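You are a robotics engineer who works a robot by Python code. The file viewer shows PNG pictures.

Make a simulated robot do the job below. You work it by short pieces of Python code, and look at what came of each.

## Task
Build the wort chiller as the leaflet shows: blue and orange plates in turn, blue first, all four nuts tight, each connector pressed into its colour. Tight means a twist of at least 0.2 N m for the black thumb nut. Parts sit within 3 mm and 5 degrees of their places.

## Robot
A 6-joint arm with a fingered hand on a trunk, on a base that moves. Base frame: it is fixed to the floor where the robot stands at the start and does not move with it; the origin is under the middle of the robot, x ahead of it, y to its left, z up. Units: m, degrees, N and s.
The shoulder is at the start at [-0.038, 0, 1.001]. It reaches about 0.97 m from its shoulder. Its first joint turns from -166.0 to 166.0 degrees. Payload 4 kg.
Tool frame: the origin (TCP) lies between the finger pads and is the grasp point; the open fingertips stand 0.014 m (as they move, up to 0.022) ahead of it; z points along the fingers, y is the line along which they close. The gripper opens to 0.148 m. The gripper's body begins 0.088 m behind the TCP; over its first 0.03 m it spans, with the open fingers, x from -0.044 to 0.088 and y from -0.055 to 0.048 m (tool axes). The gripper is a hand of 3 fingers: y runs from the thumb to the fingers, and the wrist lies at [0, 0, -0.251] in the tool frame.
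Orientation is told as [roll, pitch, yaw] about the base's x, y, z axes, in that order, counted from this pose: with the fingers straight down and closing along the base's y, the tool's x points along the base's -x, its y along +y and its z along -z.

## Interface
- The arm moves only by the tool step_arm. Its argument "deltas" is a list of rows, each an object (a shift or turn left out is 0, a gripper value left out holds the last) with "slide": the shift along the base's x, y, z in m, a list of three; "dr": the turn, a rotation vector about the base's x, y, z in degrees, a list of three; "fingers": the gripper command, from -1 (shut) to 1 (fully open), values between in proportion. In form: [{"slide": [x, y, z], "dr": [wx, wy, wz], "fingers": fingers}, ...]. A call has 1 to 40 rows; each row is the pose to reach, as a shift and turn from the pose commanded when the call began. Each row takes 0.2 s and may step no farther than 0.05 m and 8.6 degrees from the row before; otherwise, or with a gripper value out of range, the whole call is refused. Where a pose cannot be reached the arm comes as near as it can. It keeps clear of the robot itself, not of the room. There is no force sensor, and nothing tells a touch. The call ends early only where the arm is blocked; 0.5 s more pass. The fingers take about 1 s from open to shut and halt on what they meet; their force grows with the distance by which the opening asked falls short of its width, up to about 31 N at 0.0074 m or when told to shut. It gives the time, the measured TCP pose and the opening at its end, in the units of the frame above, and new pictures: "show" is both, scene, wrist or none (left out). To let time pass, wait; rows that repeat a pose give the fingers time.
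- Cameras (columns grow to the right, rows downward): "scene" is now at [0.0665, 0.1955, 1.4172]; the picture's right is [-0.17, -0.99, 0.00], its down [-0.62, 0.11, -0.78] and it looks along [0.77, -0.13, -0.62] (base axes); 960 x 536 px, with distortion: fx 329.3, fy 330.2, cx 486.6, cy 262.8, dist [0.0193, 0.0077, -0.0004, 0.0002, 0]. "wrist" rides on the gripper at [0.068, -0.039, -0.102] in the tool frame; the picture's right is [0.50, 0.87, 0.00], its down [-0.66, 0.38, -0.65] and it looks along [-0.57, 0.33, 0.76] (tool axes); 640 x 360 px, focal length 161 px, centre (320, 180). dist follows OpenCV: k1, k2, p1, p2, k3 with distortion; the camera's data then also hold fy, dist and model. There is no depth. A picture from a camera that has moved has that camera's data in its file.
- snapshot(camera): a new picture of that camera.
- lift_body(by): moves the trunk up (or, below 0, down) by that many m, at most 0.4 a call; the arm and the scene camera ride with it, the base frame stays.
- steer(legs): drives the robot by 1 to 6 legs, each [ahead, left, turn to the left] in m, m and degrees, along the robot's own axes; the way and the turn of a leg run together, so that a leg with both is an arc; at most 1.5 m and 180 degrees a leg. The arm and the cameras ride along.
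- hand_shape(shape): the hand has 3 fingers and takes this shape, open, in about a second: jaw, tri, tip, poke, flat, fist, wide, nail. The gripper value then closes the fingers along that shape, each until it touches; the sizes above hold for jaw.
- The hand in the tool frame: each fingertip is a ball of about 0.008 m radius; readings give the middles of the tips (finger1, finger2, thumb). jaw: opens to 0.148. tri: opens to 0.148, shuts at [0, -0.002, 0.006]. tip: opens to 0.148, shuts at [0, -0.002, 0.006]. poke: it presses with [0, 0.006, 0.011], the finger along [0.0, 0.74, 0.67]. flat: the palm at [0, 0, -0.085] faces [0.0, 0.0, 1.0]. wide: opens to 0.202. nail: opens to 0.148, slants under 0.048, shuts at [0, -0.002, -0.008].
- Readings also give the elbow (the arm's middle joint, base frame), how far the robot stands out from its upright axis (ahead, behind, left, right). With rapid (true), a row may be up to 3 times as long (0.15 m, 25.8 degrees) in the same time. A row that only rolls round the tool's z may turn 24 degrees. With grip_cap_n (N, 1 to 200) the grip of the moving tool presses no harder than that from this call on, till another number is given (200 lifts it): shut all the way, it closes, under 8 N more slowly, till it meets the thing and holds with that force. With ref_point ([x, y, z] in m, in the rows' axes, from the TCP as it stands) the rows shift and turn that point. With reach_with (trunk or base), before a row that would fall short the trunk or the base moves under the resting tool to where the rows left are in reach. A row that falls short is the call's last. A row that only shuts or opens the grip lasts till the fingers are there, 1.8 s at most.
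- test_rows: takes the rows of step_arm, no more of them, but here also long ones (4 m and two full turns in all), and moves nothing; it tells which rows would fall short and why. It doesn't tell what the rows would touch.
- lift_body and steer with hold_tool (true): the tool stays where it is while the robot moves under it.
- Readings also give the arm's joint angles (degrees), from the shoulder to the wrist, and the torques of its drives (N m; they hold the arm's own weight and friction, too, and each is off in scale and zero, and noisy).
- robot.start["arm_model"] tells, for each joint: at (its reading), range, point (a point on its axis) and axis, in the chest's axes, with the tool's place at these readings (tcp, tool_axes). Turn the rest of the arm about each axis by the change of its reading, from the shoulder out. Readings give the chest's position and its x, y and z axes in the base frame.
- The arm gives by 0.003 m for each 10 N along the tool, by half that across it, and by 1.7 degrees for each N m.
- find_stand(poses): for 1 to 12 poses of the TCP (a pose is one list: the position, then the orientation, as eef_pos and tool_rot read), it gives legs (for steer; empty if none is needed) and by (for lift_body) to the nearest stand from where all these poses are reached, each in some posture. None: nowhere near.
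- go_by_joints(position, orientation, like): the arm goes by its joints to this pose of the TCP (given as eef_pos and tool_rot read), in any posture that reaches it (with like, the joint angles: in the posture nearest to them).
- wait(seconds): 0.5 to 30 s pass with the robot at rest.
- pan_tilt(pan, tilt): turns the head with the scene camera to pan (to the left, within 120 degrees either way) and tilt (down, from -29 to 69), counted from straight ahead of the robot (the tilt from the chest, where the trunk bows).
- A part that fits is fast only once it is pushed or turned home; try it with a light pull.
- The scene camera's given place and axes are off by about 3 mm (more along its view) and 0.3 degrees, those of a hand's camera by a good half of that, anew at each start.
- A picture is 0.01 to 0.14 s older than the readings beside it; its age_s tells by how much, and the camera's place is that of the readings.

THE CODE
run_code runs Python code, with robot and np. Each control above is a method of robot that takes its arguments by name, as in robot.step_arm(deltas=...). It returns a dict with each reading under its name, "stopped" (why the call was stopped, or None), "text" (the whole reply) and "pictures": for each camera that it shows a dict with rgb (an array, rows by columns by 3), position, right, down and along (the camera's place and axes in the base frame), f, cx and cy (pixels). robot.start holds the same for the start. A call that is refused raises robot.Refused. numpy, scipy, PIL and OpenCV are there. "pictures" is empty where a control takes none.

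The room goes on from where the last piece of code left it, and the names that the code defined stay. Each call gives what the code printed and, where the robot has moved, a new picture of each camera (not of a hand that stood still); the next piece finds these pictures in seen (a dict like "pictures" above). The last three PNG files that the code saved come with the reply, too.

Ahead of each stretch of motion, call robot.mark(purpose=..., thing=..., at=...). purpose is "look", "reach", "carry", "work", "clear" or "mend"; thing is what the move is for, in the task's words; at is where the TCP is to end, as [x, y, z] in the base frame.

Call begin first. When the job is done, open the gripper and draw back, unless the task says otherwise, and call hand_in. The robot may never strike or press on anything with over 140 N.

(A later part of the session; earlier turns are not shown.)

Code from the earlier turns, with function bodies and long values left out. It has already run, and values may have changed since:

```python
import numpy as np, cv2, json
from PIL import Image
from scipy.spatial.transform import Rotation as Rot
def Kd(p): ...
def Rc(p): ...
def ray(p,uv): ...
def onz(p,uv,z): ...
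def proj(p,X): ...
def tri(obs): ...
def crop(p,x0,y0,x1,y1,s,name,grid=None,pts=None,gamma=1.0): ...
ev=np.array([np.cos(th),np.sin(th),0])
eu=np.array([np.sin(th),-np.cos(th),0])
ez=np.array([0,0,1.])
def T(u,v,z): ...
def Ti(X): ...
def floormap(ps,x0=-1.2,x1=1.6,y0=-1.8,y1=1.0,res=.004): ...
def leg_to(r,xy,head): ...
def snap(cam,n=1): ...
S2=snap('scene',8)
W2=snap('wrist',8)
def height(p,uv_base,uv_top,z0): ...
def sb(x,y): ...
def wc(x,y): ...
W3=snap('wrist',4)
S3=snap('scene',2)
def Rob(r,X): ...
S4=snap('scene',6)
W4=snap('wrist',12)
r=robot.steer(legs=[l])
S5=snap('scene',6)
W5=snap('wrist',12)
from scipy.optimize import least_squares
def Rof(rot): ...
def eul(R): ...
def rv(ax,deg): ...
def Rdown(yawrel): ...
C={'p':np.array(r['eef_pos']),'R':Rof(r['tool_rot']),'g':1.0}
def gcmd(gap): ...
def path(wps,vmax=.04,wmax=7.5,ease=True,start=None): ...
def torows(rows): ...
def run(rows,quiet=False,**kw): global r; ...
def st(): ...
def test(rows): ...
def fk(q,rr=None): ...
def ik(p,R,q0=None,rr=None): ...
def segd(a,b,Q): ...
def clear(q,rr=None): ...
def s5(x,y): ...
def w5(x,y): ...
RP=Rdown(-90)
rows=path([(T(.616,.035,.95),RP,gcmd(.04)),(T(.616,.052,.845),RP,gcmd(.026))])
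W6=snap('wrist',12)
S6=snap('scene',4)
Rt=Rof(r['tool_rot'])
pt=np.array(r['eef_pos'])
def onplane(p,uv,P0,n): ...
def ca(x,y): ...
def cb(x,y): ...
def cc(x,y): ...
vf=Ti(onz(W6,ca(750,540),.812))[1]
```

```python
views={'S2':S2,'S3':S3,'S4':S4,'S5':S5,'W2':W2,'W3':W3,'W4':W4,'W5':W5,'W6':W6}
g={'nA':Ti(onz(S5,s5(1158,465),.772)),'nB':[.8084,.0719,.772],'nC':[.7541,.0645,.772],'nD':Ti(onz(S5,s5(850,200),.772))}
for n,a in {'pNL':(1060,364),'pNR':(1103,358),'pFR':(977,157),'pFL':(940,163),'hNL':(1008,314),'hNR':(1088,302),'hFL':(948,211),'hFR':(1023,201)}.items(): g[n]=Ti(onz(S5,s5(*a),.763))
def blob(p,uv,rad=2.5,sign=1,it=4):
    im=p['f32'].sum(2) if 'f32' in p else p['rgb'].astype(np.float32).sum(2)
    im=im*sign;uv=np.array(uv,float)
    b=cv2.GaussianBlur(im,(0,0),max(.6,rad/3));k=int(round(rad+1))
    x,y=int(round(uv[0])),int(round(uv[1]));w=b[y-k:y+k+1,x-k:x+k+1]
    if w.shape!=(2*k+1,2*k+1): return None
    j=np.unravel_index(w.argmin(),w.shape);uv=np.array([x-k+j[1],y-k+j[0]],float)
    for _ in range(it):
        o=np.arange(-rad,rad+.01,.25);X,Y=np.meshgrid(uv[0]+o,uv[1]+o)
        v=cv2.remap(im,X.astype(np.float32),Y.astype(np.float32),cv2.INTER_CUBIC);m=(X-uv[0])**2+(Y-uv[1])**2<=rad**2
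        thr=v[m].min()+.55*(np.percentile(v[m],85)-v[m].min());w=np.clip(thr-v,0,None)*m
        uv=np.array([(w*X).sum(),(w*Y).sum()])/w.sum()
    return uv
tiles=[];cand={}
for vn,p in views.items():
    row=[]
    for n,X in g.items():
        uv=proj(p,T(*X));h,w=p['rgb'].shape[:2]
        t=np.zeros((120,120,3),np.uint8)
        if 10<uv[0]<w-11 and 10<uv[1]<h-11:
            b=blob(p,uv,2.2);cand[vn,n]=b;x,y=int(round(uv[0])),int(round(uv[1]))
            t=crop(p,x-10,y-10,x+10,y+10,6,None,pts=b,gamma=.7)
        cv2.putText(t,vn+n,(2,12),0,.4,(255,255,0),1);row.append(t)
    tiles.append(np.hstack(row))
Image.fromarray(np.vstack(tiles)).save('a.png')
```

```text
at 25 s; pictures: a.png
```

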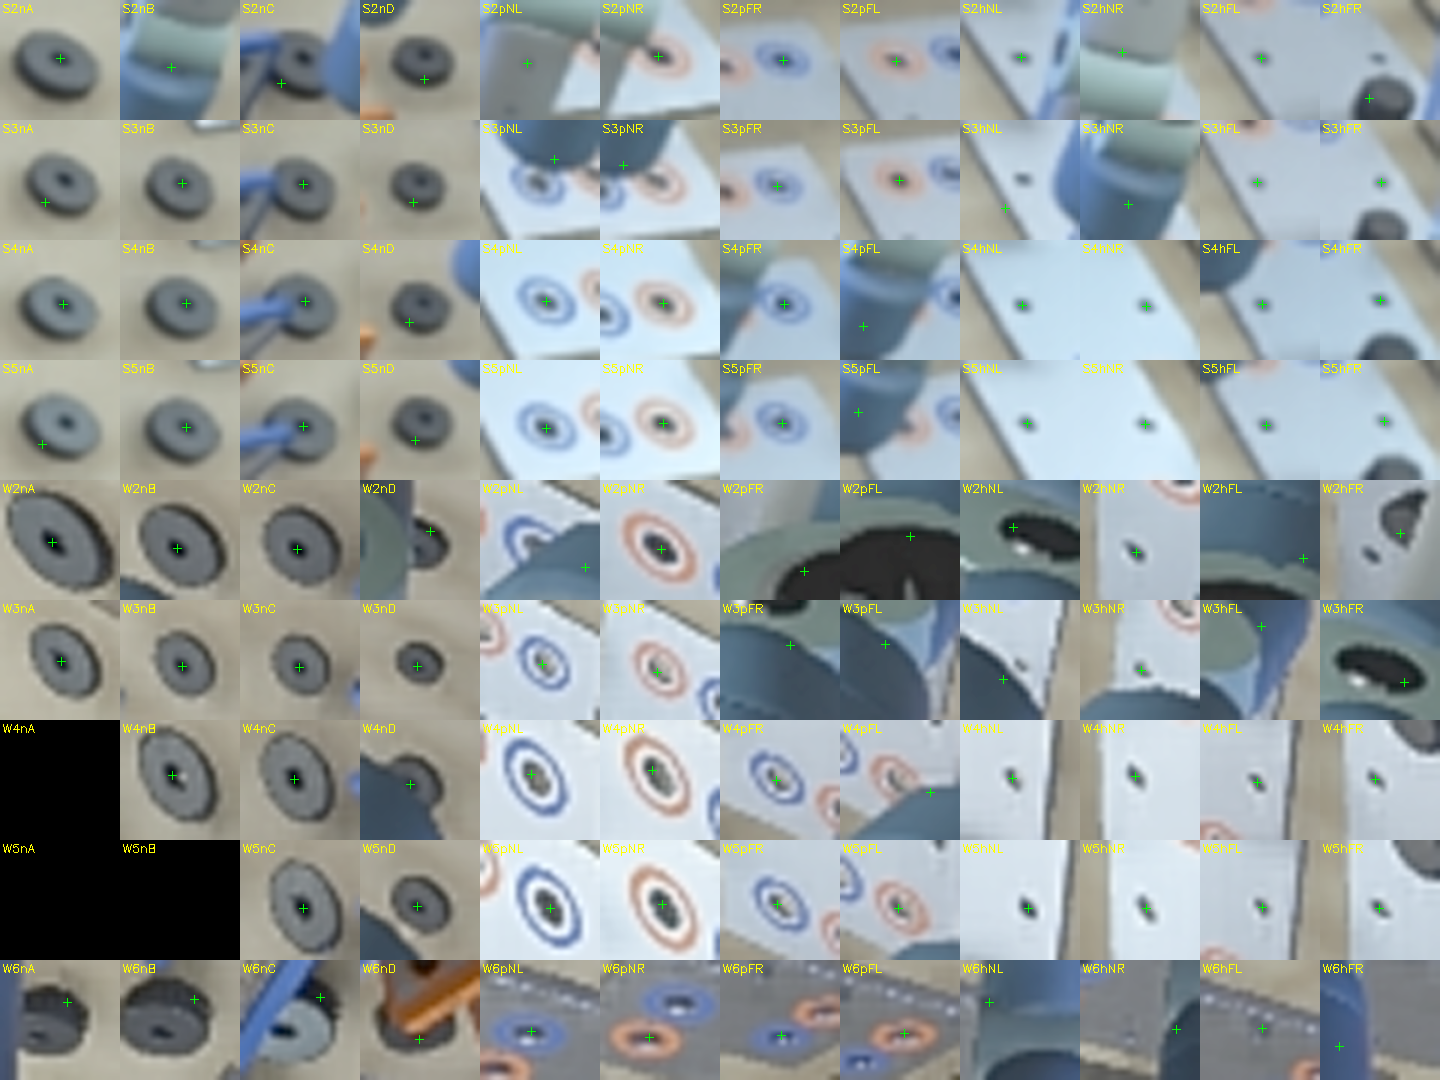

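```python
ok={'S2':'nA pNR pFR pFL hNL hFL','S3':'nB nC pFR pFL hFL hFR','S4':'nA nB pNL pNR pFR hNL hNR hFL hFR','S5':'nB pNL pNR pFR hNL hNR hFL hFR','W2':'nA nB nC pNR hNR','W3':'nA nB nC nD pNL pNR hNR','W4':'nC pFR hNL hNR hFL hFR','W5':'nC nD pNL pNR pFR pFL hNL hNR hFL hFR'}
man={('S2','nC'):(60,58),('S2','nD'):(63,55),('S2','hFR'):(57,57),('S3','nA'):(65,59),('S3','nD'):(60,59),('S3','hNL'):(63,59),('S4','nD'):(62,61),('S5','nA'):(66,63),('S5','nD'):(64,58),('W2','hFR'):(51,75),('W3','hNL'):(62,65),('W6','nA'):(37,76),('W6','nB'):(42,70),('W6','nC'):(42,71),('W6','pNL'):(52,73),('W6','pNR'):(48,78),('W6','pFR'):(61,76),('W6','pFL'):(63,74)}
OBS=[(v,n,cand[v,n],.25) for v,ns in ok.items() for n in ns.split()]
for (v,n),(a,b) in man.items():
    uv=np.round(proj(views[v],T(*g[n])));OBS.append((v,n,uv-10+np.array([a,b])/6-.5,.3))
G={k:np.array(v,float) for k,v in g.items()}
# plate corners (top edge, outer ends), coarser
for n,X,o in [('1R',(.72,.047,.817),[('S5',s5(953,477)),('W5',w5(387,146)),('W6',cc(163,940)),('S2',sb(808,604)),('W2',wc(958,592))]),
 ('2R',(.72,.08,.817),[('S5',s5(926,431)),('W5',w5(364,257)),('W6',cc(447,1025)),('S2',sb(767,540)),('W2',wc(934,665))]),
 ('2L',(.51,.08,.817),[('S5',s5(595,481)),('W5',w5(885,604)),('W6',cb(1050,322)),('S2',sb(220,604)),('W2',wc(1404,902))]),
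 ('3L',(.51,.11,.817),[('W5',w5(845,678)),('W6',cb(1318,620))]),
 ('10L',(.51,.34,.817),[('W5',w5(632,1082)),('W6',(1465/2.5-.5,487/2.5-.5)),('S2',sb(72,155)),('W2',wc(1178,1214))])]:
    G[n]=np.array(X);OBS+=[(v,n,np.array(uv),.7) for v,uv in o]
CAL={'W':np.zeros(6),'S':np.zeros(6)}
def fix(p,c=None):
    """picture with the mount error taken out"""
    if p.get('fixed'): return p
    k='S' if 'dist' in p else 'W';c=CAL[k] if c is None else c
    R=Rc(p);q=dict(p);q['position']=np.array(p['position'])+R@c[:3]*1e-3
    R=R@Rot.from_rotvec(np.radians(c[3:6])).as_matrix();q['right'],q['down'],q['along']=R.T
    q['cx']=p['cx']-.5;q['cy']=p['cy']-.5;q['fixed']=True;return q
def BA():
    names=list(G)
    def f(x):
        V={k:fix(p,x[:6] if k[0]=='W' else x[6:12]) for k,p in views.items()}
        P=dict(zip(names,x[12:].reshape(-1,3)))
        e=[(proj(V[v],T(*P[n]))-uv)/sg for v,n,uv,sg in OBS]
        return np.r_[np.concatenate(e),x[:3]/1.7,x[3:6]/.17,x[6:9]/3,x[9:12]/.3]
    x0=np.r_[CAL['W'],CAL['S'],np.concatenate([G[n] for n in names])]
    s_=least_squares(f,x0,x_scale=np.r_[[1,1,1,.1,.1,.1]*2,[.001]*(len(x0)-12)],loss='soft_l1',f_scale=1.5)
    sd=np.sqrt(np.diag(np.linalg.inv(s_.jac.T@s_.jac)))
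    CAL['W'],CAL['S']=s_.x[:6],s_.x[6:12];print(CAL,sd[:12])
    for n,X in zip(names,s_.x[12:].reshape(-1,3)): G[n]=X
    e=s_.fun[:2*len(OBS)].reshape(-1,2);print('rms',np.sqrt((e**2).mean()),[(o[0],o[1],x.round(1)) for o,x in zip(OBS,e) if np.abs(x).max()>2.2])
BA()
for n,X in G.items(): print(n,X)
W=fix(W6)
for zt in (.816,.818,.82):
  print(zt,[Ti(onz(W,uv,zt))[:2].round(4).tolist() for uv in [ca(274,218),ca(254,398),ca(750,540),ca(1156,818),cc(366,605),cc(163,940),cb(1050,322)]])
```

```text
{'W': array([ 2.2107, -0.4418, -0.3145,  0.0713,  0.3114, -0.3722]), 'S': array([-0.1304,  3.7226, -4.0548,  0.3372, -0.2874, -0.3066])} [0.8955 1.0734 0.9779 0.0821 0.1251 0.1118 1.7149 2.1966 1.5332 0.1085 0.1074 0.1031]
rms 1.0806990841393211 [('W4', 'nC', array([3.5, 3.6])), ('W4', 'pFR', array([2.5, 0.9])), ('W4', 'hNL', array([4.5, 3.1])), ('W4', 'hNR', array([4. , 4.3])), ('W4', 'hFL', array([2.3, 1.8])), ('W4', 'hFR', array([3.1, 2.8])), ('W5', 'nC', array([-1.1, -2.5])), ('W5', 'hNL', array([-2.4, -2.5])), ('W5', 'hFR', array([-2.6, -1.9]))]
nA [0.875  0.0463 0.78  ]
nB [0.8033 0.0711 0.7783]
nC [0.749  0.0632 0.7792]
nD [0.7742 0.281  0.7796]
pNL [0.8565 0.1286 0.7726]
pNR [0.8872 0.1284 0.7726]
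pFR [0.8894 0.3067 0.7708]
pFL [0.8584 0.3066 0.771 ]
hNL [0.8425 0.171  0.7732]
hNR [0.901  0.1715 0.7731]
hFL [0.8427 0.2614 0.7735]
hFR [0.902  0.2625 0.7722]
1R [0.7164 0.0469 0.8221]
2R [0.7166 0.0788 0.8205]
2L [0.5066 0.0778 0.8204]
3L [0.507  0.1085 0.8219]
10L [0.5077 0.3373 0.8201]
0.816 [[0.5635, 0.0459], [0.5715, 0.0503], [0.5633, 0.0796], [0.5633, 0.1139], [0.6675, 0.0478], [0.7245, 0.0487], [0.5053, 0.0798]]
0.818 [[0.5633, 0.0454], [0.5711, 0.0498], [0.5631, 0.0786], [0.5631, 0.1124], [0.6657, 0.0473], [0.7218, 0.0482], [0.5059, 0.0788]]
0.82 [[0.563, 0.0449], [0.5707, 0.0492], [0.5628, 0.0777], [0.5628, 0.1109], [0.6638, 0.0468], [0.7191, 0.0477], [0.5065, 0.0778]]
at 25 s; pictures: none, as the robot has not moved
```

```python
stand={'S2':0,'W2':0,'S3':1,'W3':1,'S4':2,'W4':2}
def shift(p,s_):
    q=dict(p);Rz=rv(ez,s_[3]);c=T(.45,-.28,0)
    q['position']=c+Rz@(p['position']-c)+s_[:3]*1e-3
    for k in ('right','down','along'): q[k]=Rz@p[k]
    return q
def BA():
    names=list(G)
    def f(x):
        V={k:fix(p,x[:6] if k[0]=='W' else x[6:12]) for k,p in views.items()}
        V={k:(shift(p,x[12+4*stand[k]:16+4*stand[k]]) if k in stand else p) for k,p in V.items()}
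        P=dict(zip(names,x[24:].reshape(-1,3)))
        e=[(proj(V[v],T(*P[n]))-uv)/sg for v,n,uv,sg in OBS]
        return np.r_[np.concatenate(e),x[:3]/1.7,x[3:6]/.17,x[6:9]/3,x[9:12]/.3,x[12:24]/np.array([3,3,.7,.3]*3)]
    x0=np.r_[CAL['W'],CAL['S'],np.zeros(12),np.concatenate([G[n] for n in names])]
    s_=least_squares(f,x0,x_scale=np.r_[[1,1,1,.1,.1,.1]*2,[1,1,1,.1]*3,[.001]*(len(x0)-24)],loss='soft_l1',f_scale=1.5)
    sd=np.sqrt(np.diag(np.linalg.inv(s_.jac.T@s_.jac)))
    CAL['W'],CAL['S']=s_.x[:6],s_.x[6:12];print(CAL,'\n',sd[:12],'\n',s_.x[12:24].reshape(3,4))
    for n,X in zip(names,s_.x[24:].reshape(-1,3)): G[n]=X
    e=s_.fun[:2*len(OBS)].reshape(-1,2);print('rms',np.sqrt((e**2).mean()),[(o[0],o[1],x.round(1)) for o,x in zip(OBS,e) if np.abs(x).max()>2.2])
BA()
for n,X in G.items(): print(n,X)
W=fix(W6)
for zt in (.816,.818,.82):
  print(zt,[Ti(onz(W,uv,zt))[:2].round(4).tolist() for uv in [ca(274,218),ca(254,398),ca(750,540),ca(1156,818),cc(366,605),cc(163,940),cb(1050,322)]])
```

```text
{'W': array([ 1.435 , -0.4237,  0.2454,  0.2053,  0.2008, -0.1483]), 'S': array([-0.6299,  1.5471, -2.6041,  0.1766, -0.118 , -0.1477])} 
 [0.9881 1.0981 1.2551 0.1185 0.1424 0.1136 1.9776 2.1295 1.8476 0.1301 0.1292 0.1112] 
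 [[-1.2511  0.044  -0.0052 -0.0067]
 [-0.6611  0.409   0.1727  0.0134]
 [-2.1227  1.3635  0.9127  0.0175]]
rms 0.8222633235909319 [('W4', 'nC', array([0.6, 2.3])), ('W4', 'hNR', array([1.4, 2.7]))]
nA [0.8758 0.0445 0.7787]
nB [0.8039 0.0696 0.7772]
nC [0.7495 0.0618 0.7782]
nD [0.776  0.2799 0.7776]
pNL [0.8576 0.1269 0.7712]
pNR [0.8885 0.1266 0.7711]
pFR [0.8908 0.3049 0.7693]
pFL [0.8601 0.3049 0.7695]
hNL [0.8436 0.1694 0.7718]
hNR [0.902  0.1694 0.772 ]
hFL [0.8436 0.2594 0.7725]
hFR [0.9033 0.2605 0.7706]
1R [0.7171 0.0456 0.8211]
2R [0.7174 0.0775 0.8196]
2L [0.5073 0.0773 0.8203]
3L [0.5079 0.1079 0.8218]
10L [0.5095 0.3359 0.82  ]
0.816 [[0.564, 0.0452], [0.5719, 0.0495], [0.5639, 0.0788], [0.564, 0.1129], [0.6673, 0.0466], [0.7239, 0.0472], [0.506, 0.0793]]
0.818 [[0.5637, 0.0447], [0.5716, 0.049], [0.5637, 0.0778], [0.5638, 0.1114], [0.6655, 0.0461], [0.7212, 0.0467], [0.5066, 0.0783]]
0.82 [[0.5635, 0.0442], [0.5712, 0.0485], [0.5634, 0.0769], [0.5635, 0.1099], [0.6637, 0.0456], [0.7185, 0.0463], [0.5073, 0.0773]]
at 25 s; pictures: none, as the robot has not moved
```

```python
pg=T(.6133,.0498,.8120)
robot.mark(purpose="reach",thing="first blue plate",at=list(pg))
rows=path([(pg,RP,gcmd(.024))],vmax=.015)
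rows+=[(pg,RP,-1.)]
run(rows)
W7=snap('wrist',12)
crop(W7,200,0,520,260,5,'a.png',grid=20,gamma=.8)
def camtool(p,rr=None):
    rr=rr or r;Rt=Rof(rr['tool_rot']);return (Rt.T@(p['position']-np.array(rr['eef_pos']))).round(4),(C['R'].T@(p['position']-C['p'])).round(4)
print(camtool(W7))
```

```text
t 27.4 uvz [0.6132 0.05   0.8125] err mm [-0.1  0.2  0.5] deg [ 0.   0.  -0.1] gap 0.0062 
  J [25.4, 38.0, 0.0, 129.1, 17.2, 8.3, -42.4] tq [0.19, -11.91, -0.34, -2.2, 0.01, -0.08, -0.14] 
  tips [[0.0059, 0.0054, 0.006], [-0.0093, 0.0044, 0.0062], [-0.0004, -0.0143, 0.0064]]
(array([ 0.0676, -0.0387, -0.1013]), array([ 0.0678, -0.0384, -0.1018]))
at 27 s; pictures: scene, wrist, a.png
```

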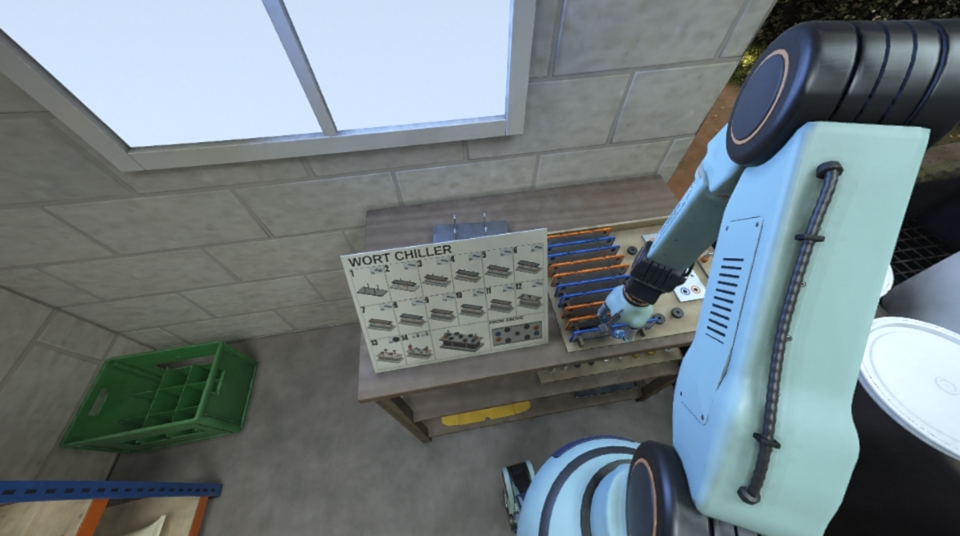

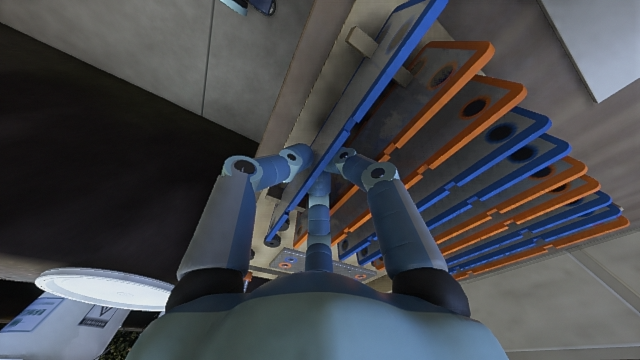

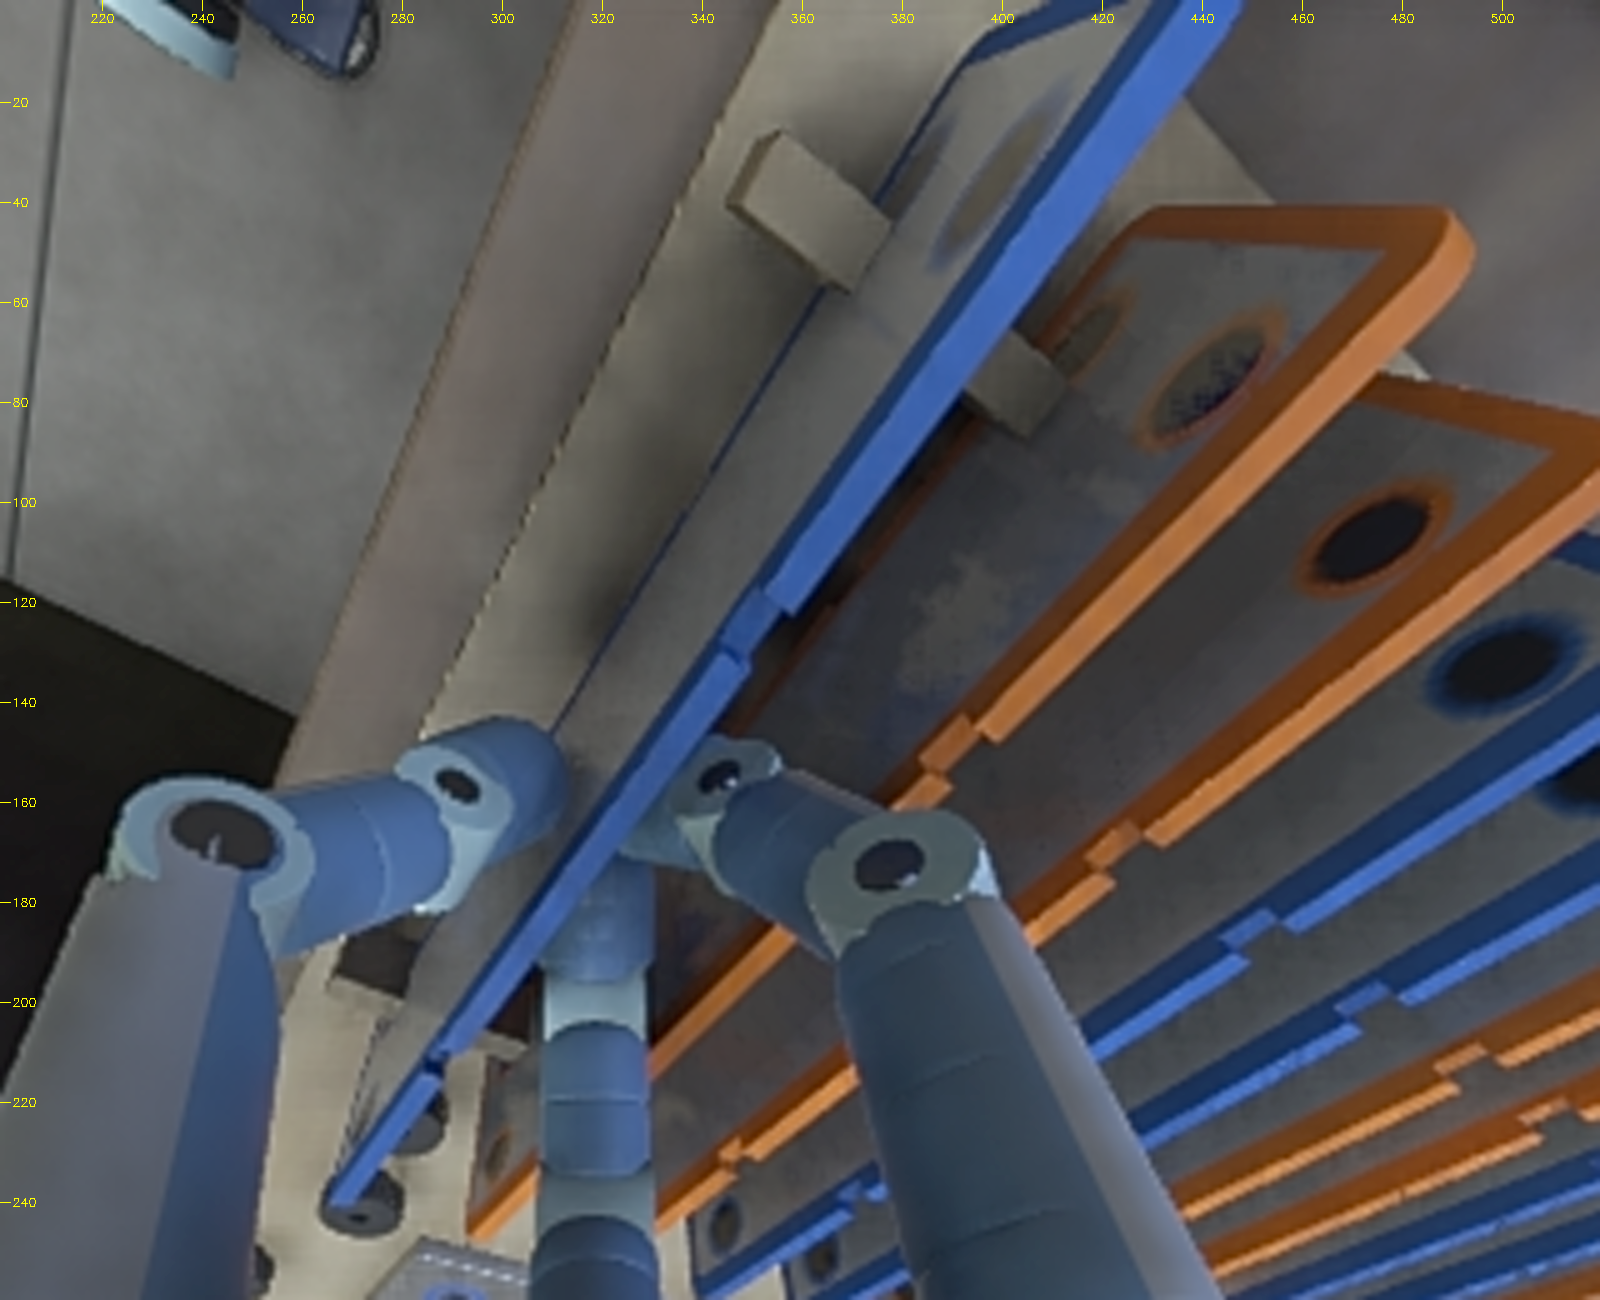

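```python
def RB(tilt,psi=-5.7): return rv(ez,psi)@rv(eu,tilt)@RP
rows=path([(pg+[0,0,.025],RP,-1,.015),(pg+[0,0,.085],RP,-1,.03),(T(.61,.12,.915),RP,-1),(T(.58,.33,.925),RB(8,-2),-1),(T(.50,.40,.925),RB(14,-4),-1),(T(.328,.415,.905),RB(18),-1)])
print(len(rows),test(rows))
q=r['joint angles'];m=[]
for p_,R_,_ in rows:
    q,e=ik(p_,R_,q);m.append(np.r_[q.round(0),clear(q)])
print(np.array(m)[::2])
```

```text
21 every row is in reach

[[ 25.     37.      0.    129.     17.      9.    -42.      0.436   0.219   0.157]
 [ 26.     34.      0.    130.     13.     11.    -38.      0.449   0.226   0.16 ]
 [ 26.     24.      0.    131.      7.     20.    -33.      0.478   0.251   0.17 ]
 [ 21.     27.      0.    119.      4.     29.    -25.      0.468   0.223   0.152]
 [ 18.     31.      0.    109.      5.     32.    -21.      0.451   0.203   0.14 ]
 [ 15.     36.      0.     97.      5.     36.    -17.      0.427   0.198   0.137]
 [ 12.     43.      0.     83.      4.     41.    -13.      0.394   0.211   0.162]
 [  7.     46.      0.     77.      2.     39.     -5.      0.374   0.199   0.161]
 [  0.     48.      0.     74.     -2.     37.      5.      0.359   0.192   0.165]
 [ -7.     50.      0.     73.     -7.     35.     17.      0.35    0.183   0.164]
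 [-12.     52.      0.     70.    -11.     36.     26.      0.339   0.176   0.163]]
at 27 s; pictures: scene, wrist
```

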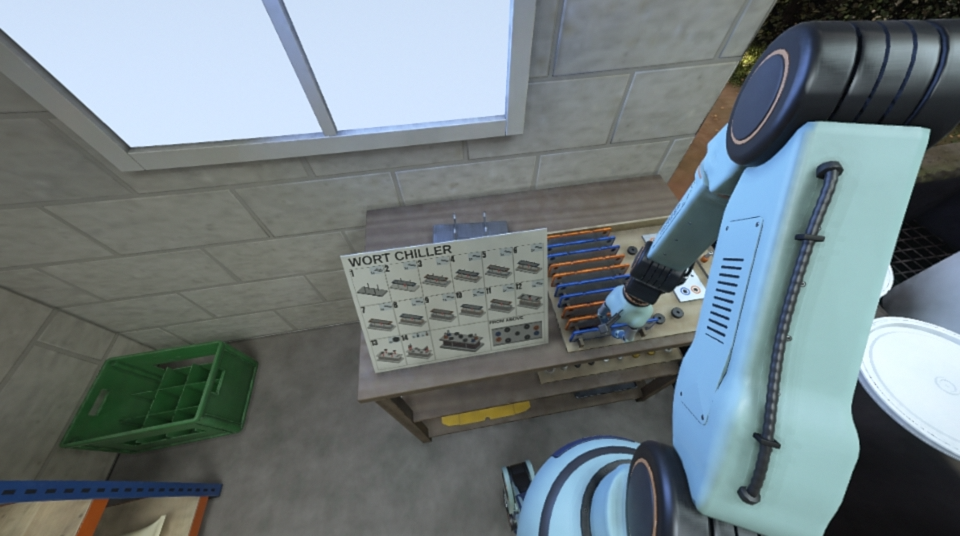

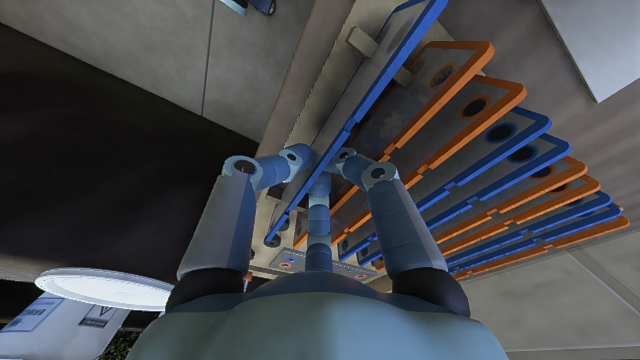

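```python
robot.mark(purpose="carry",thing="first blue plate",at=list(T(.328,.415,.905)))
run(path([(pg+[0,0,.025],RP,-1,.015),(pg+[0,0,.085],RP,-1,.03),(T(.61,.12,.915),RP,-1),(T(.58,.33,.925),RB(8,-2),-1),(T(.50,.40,.925),RB(14,-4),-1),(T(.39,.41,.915),RB(18),-1)]))
def wsnap(n=12):
    p=snap('wrist',n);p['cmd']=(C['p'].copy(),C['R'].copy());p['meas']=(np.array(r['eef_pos']),Rof(r['tool_rot']));p['tips']=np.array(r['fingertips']);return p
W8=wsnap();print(camtool(W8))
if r['finger_gap']>.003:
    run(path([(T(.328,.415,.900),RB(18),-1)],vmax=.03))
    W9=wsnap();S9=snap('scene',6);print(camtool(W9))
    crop(W8,200,0,520,260,5,'a.png',grid=20,gamma=.8)
    crop(W9,200,0,520,260,5,'b.png',grid=20,gamma=.8)
    crop(S9,400,120,600,280,7,'c.png',grid=20)
```

```text
t 31.7 uvz [0.3896 0.4107 0.9124] err mm [-0.4  0.7 -2.6] deg [-0.   0.  -0.3] gap 0.0075 
  J [-6.8, 48.7, 0.0, 75.2, -8.5, 33.1, 18.9] tq [-0.81, -17.29, -0.36, -6.83, -0.07, -0.43, -0.07] 
  tips [[0.0047, 0.0038, 0.0042], [-0.0058, 0.0045, 0.0038], [-0.0005, -0.0101, 0.0041]]
(array([ 0.0681, -0.0408, -0.1013]), array([ 0.0689, -0.0406, -0.0985]))
t 32.9 uvz [0.328  0.4159 0.8976] err mm [ 0.   0.9 -2.4] deg [ 0.1  0.1 -0.3] gap 0.0075 
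  J [-12.3, 52.2, 0.0, 70.4, -11.8, 35.1, 26.5] tq [-0.61, -18.1, -0.35, -6.44, -0.01, -0.45, -0.15] 
  tips [[0.0047, 0.0038, 0.0042], [-0.0058, 0.0045, 0.0038], [-0.0005, -0.0101, 0.0041]]
(array([ 0.0679, -0.0392, -0.1026]), array([ 0.0682, -0.0389, -0.1   ]))
at 33 s; pictures: scene, wrist, a.png, b.png, c.png
```

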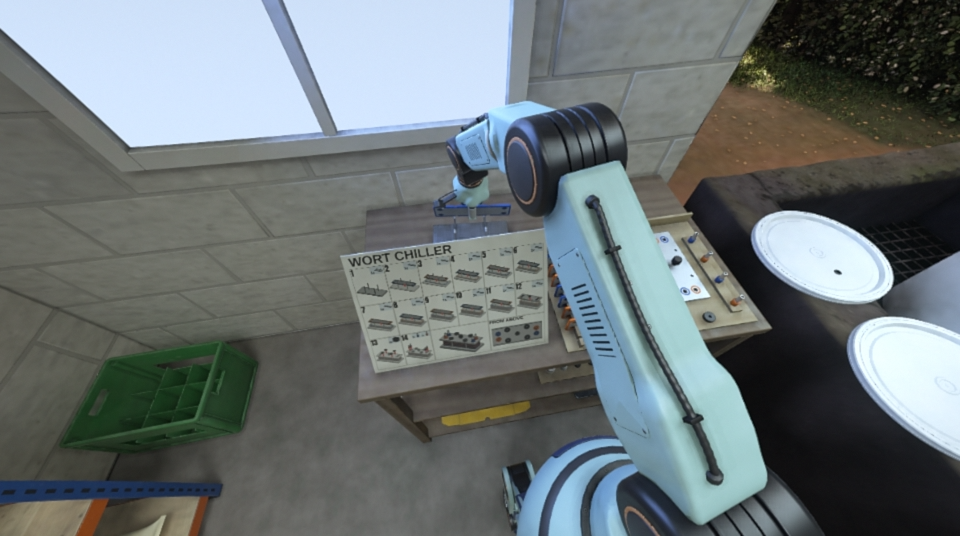

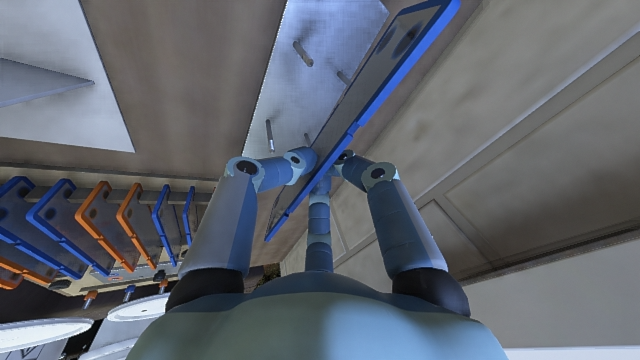

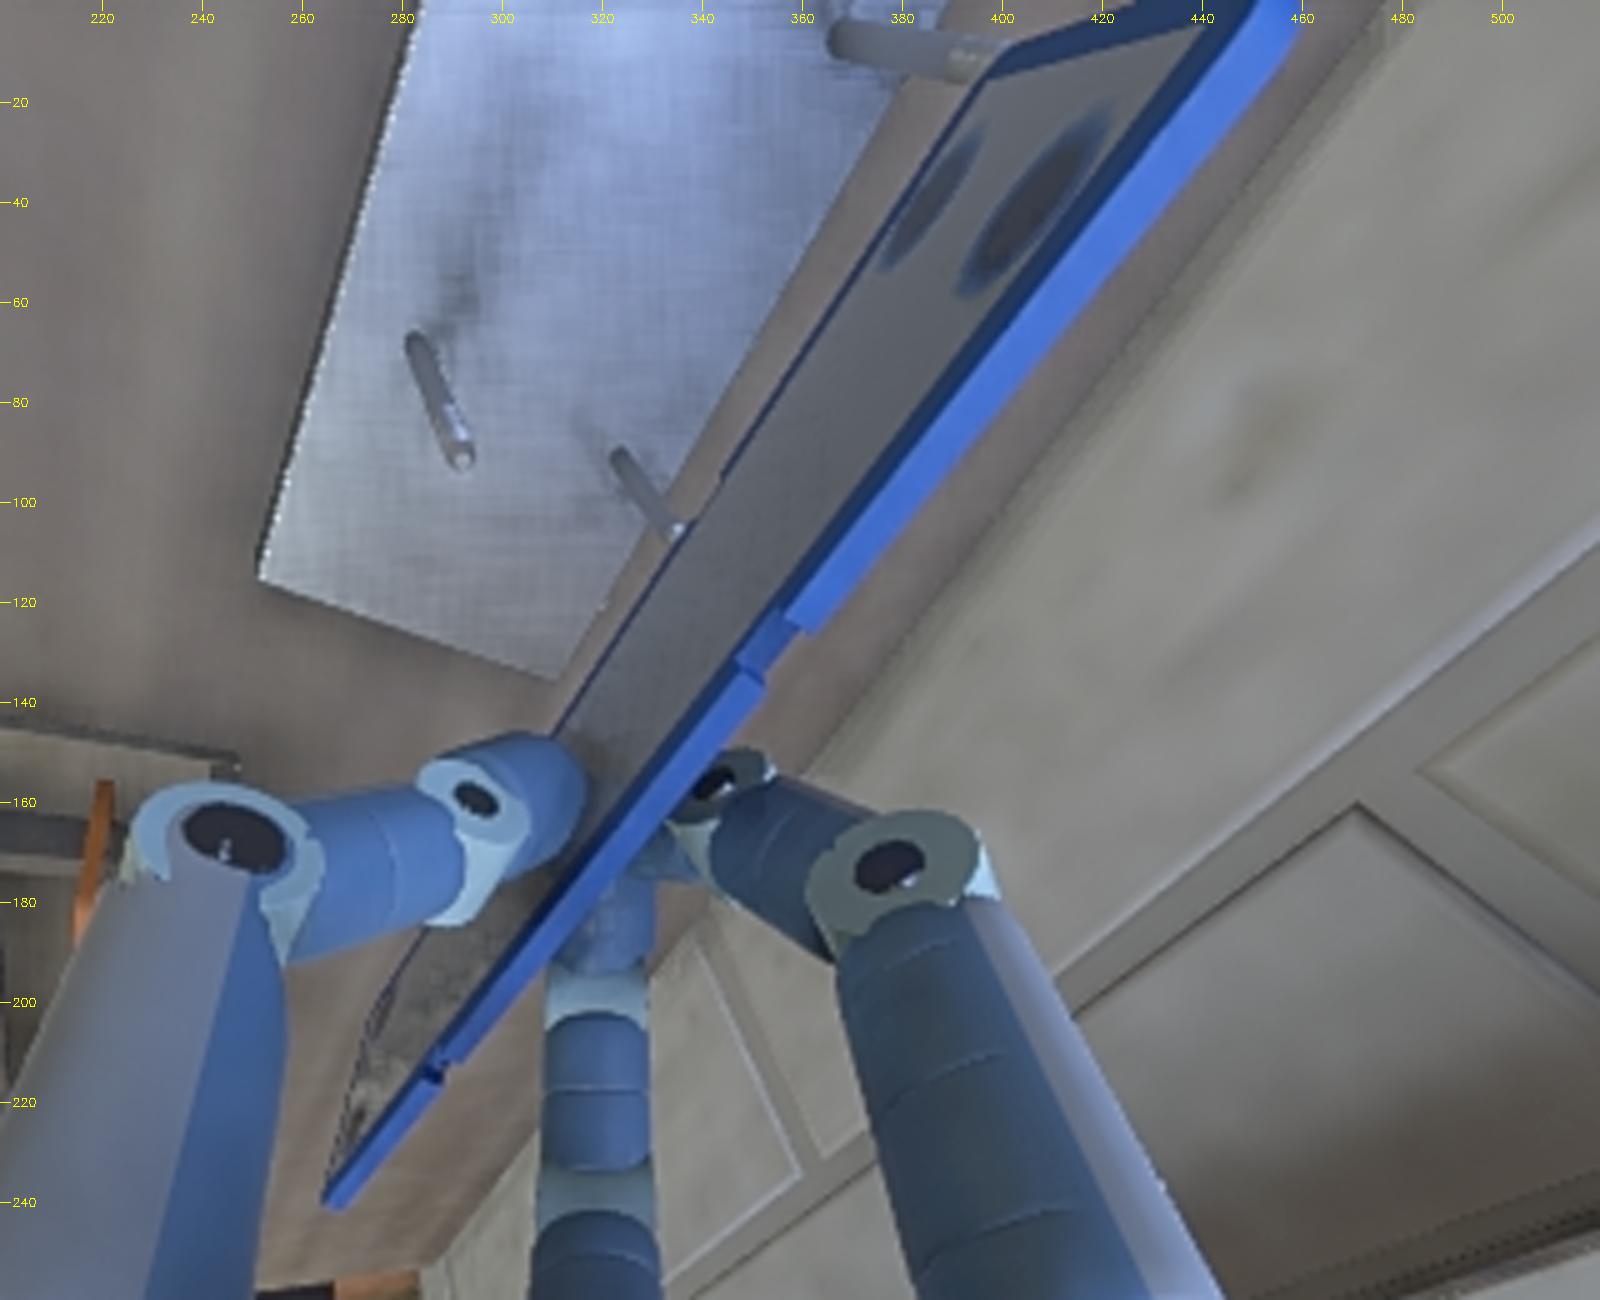

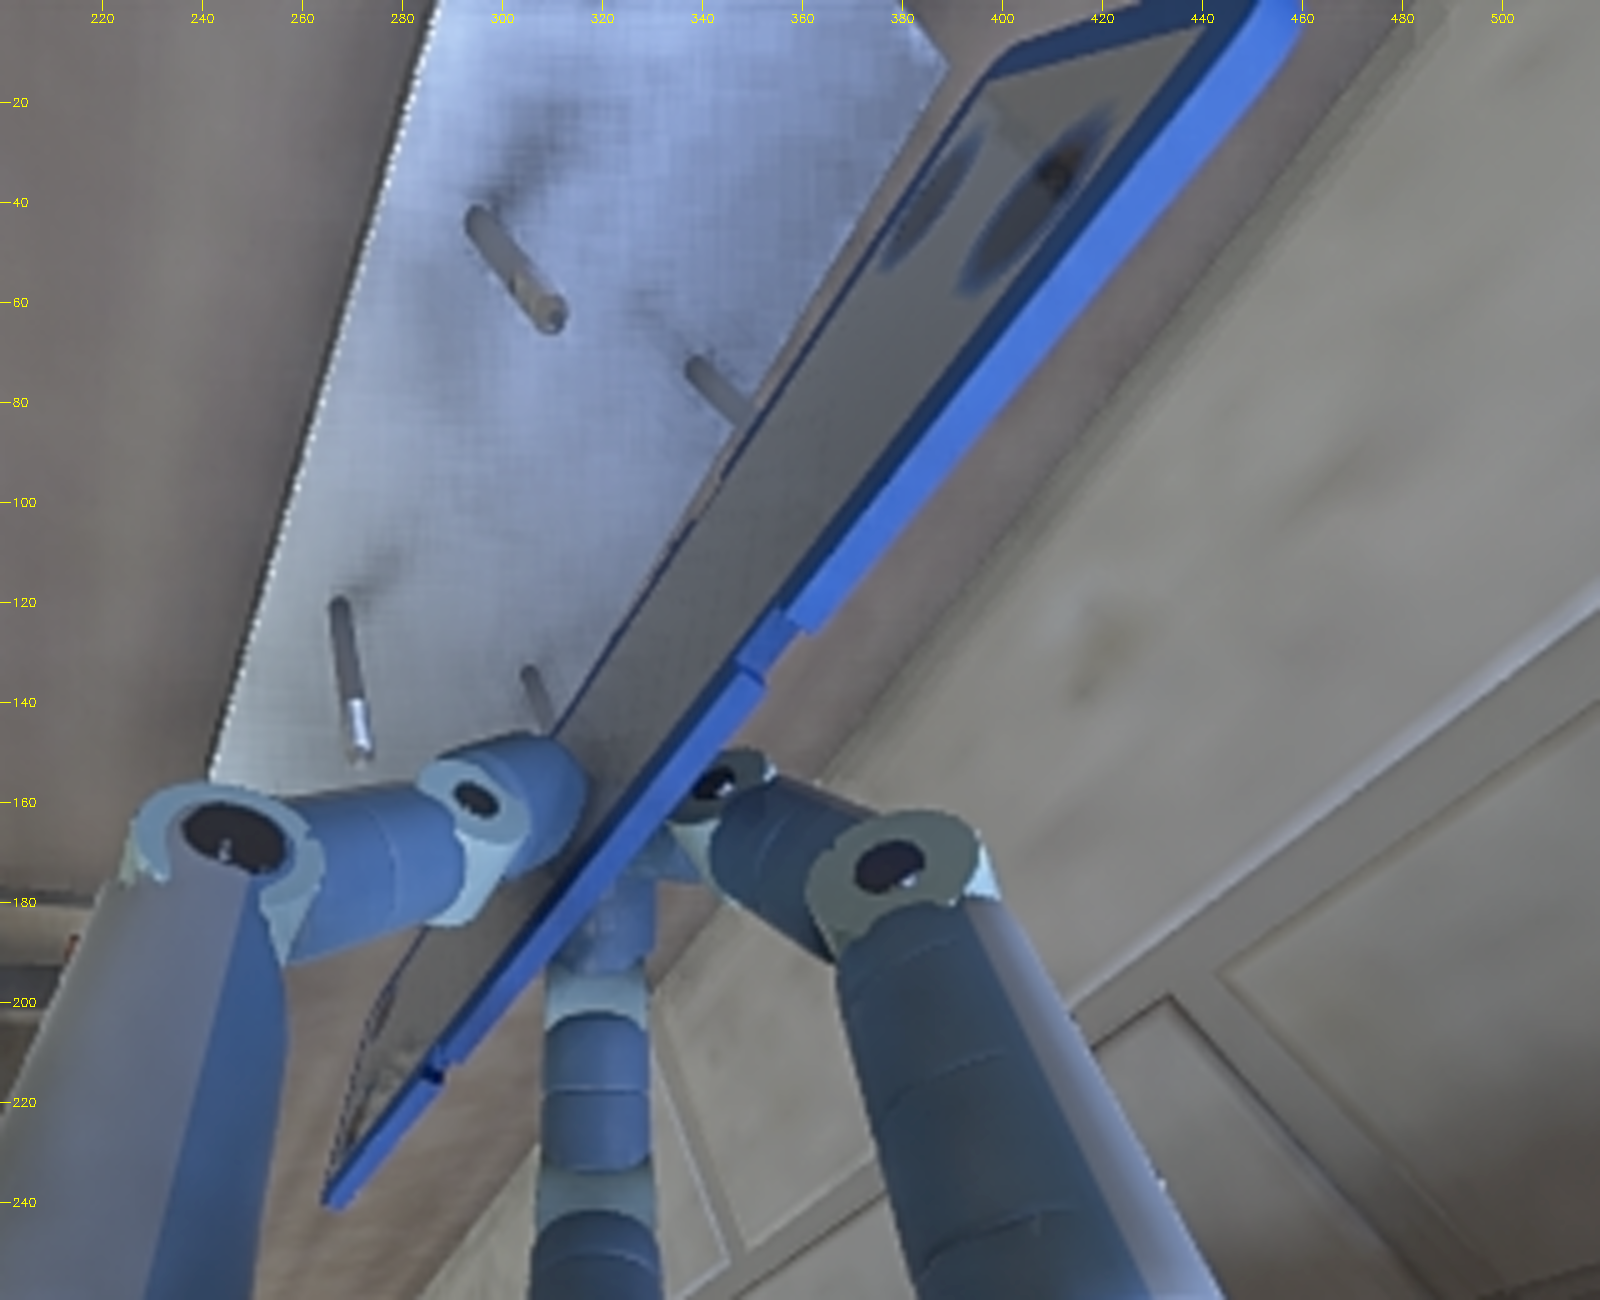

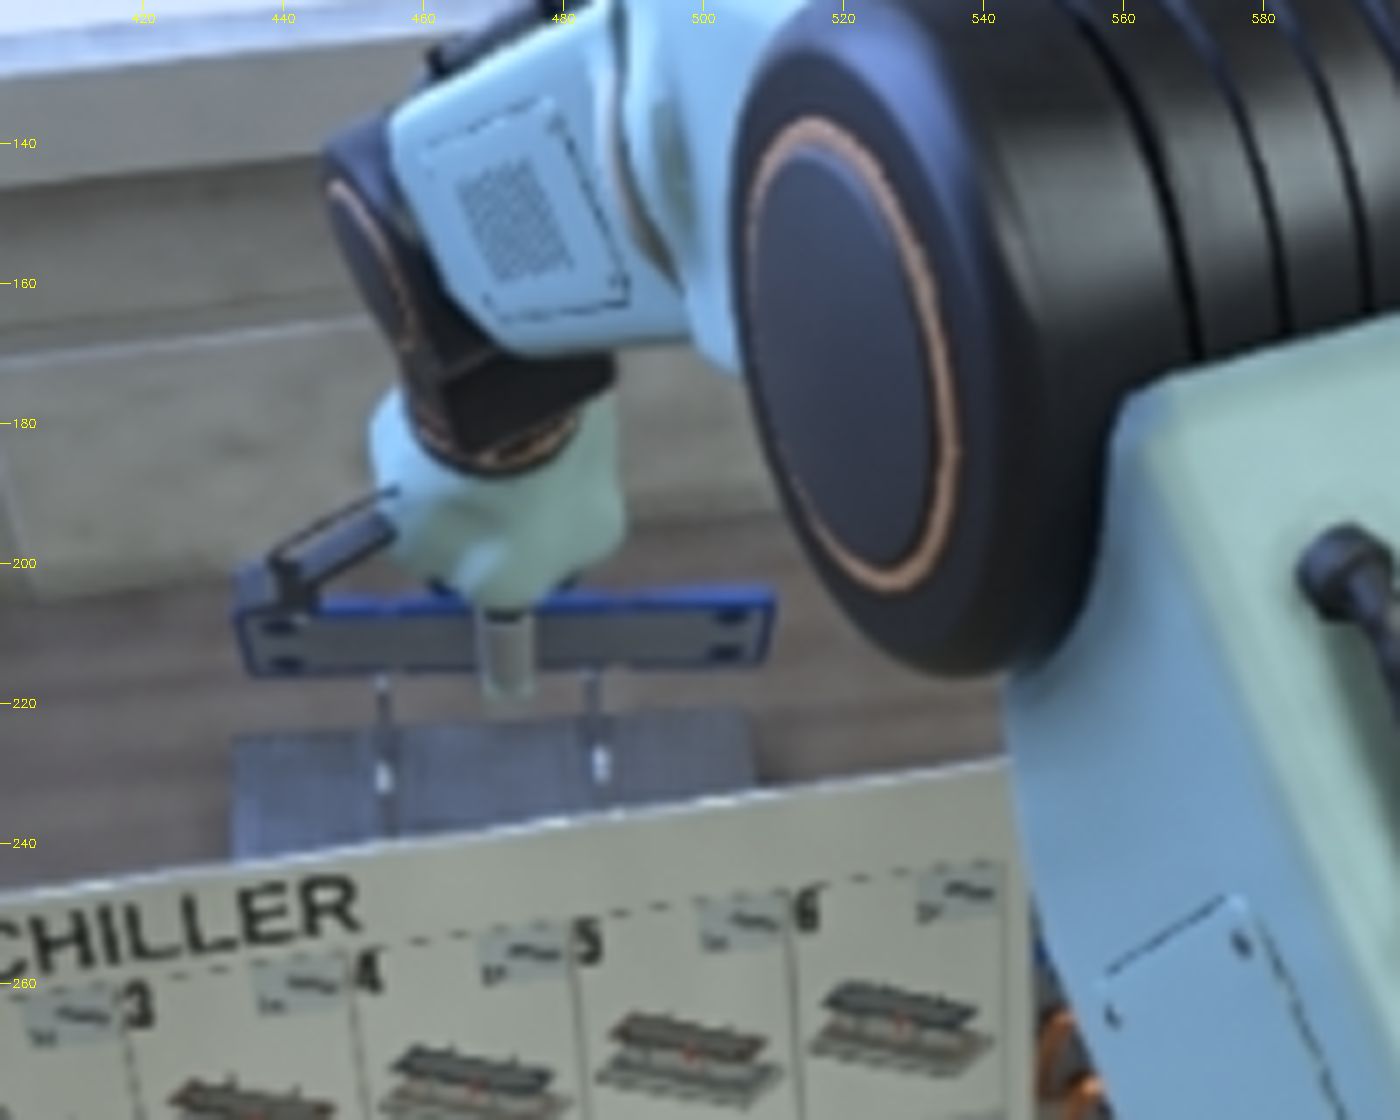

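```python
def tiles(items,name,cols=4,half=12,s=16,gamma=.8):
    ts=[]
    for it in items:
        p,uv=it[0],it[1];x,y=int(round(uv[0])),int(round(uv[1]))
        im=cv2.copyMakeBorder(p['rgb'],40,40,40,40,cv2.BORDER_CONSTANT)
        t=crop(im,x-half+40,y-half+40,x+half+40,y+half+40,s,None,gamma=gamma,pts=(np.atleast_2d(it[2])+40 if len(it)>2 else None))
        for k in range(x-half,x+half):
            if k%5==0: X=int((k-x+half+.5)*s);cv2.line(t,(X,0),(X,8),(255,255,0),1);cv2.putText(t,str(k),(X-12,20),0,.4,(255,255,0),1)
        for k in range(y-half,y+half):
            if k%5==0: Y=int((k-y+half+.5)*s);cv2.line(t,(0,Y),(8,Y),(255,255,0),1);cv2.putText(t,str(k),(10,Y+4),0,.4,(255,255,0),1)
        t[:,-1]=255;t[-1]=255;ts.append(t)
    while len(ts)%cols: ts.append(ts[0]*0)
    Image.fromarray(np.vstack([np.hstack(ts[i:i+cols]) for i in range(0,len(ts),cols)])).save(name)
crop(W9,255,30,365,160,11,'a.png',grid=10)
crop(W8,245,55,355,145,12,'b.png',grid=10)
tiles([(W9,(355,128)),(W9,(341,100)),(W9,(288,213)),(W9,(268,236)),(W9,(400,12)),(W9,(452,8)),(W9,(386,12)),(W8,(372,8))],'c.png')
```

```text
at 33 s; pictures: a.png, b.png, c.png
```

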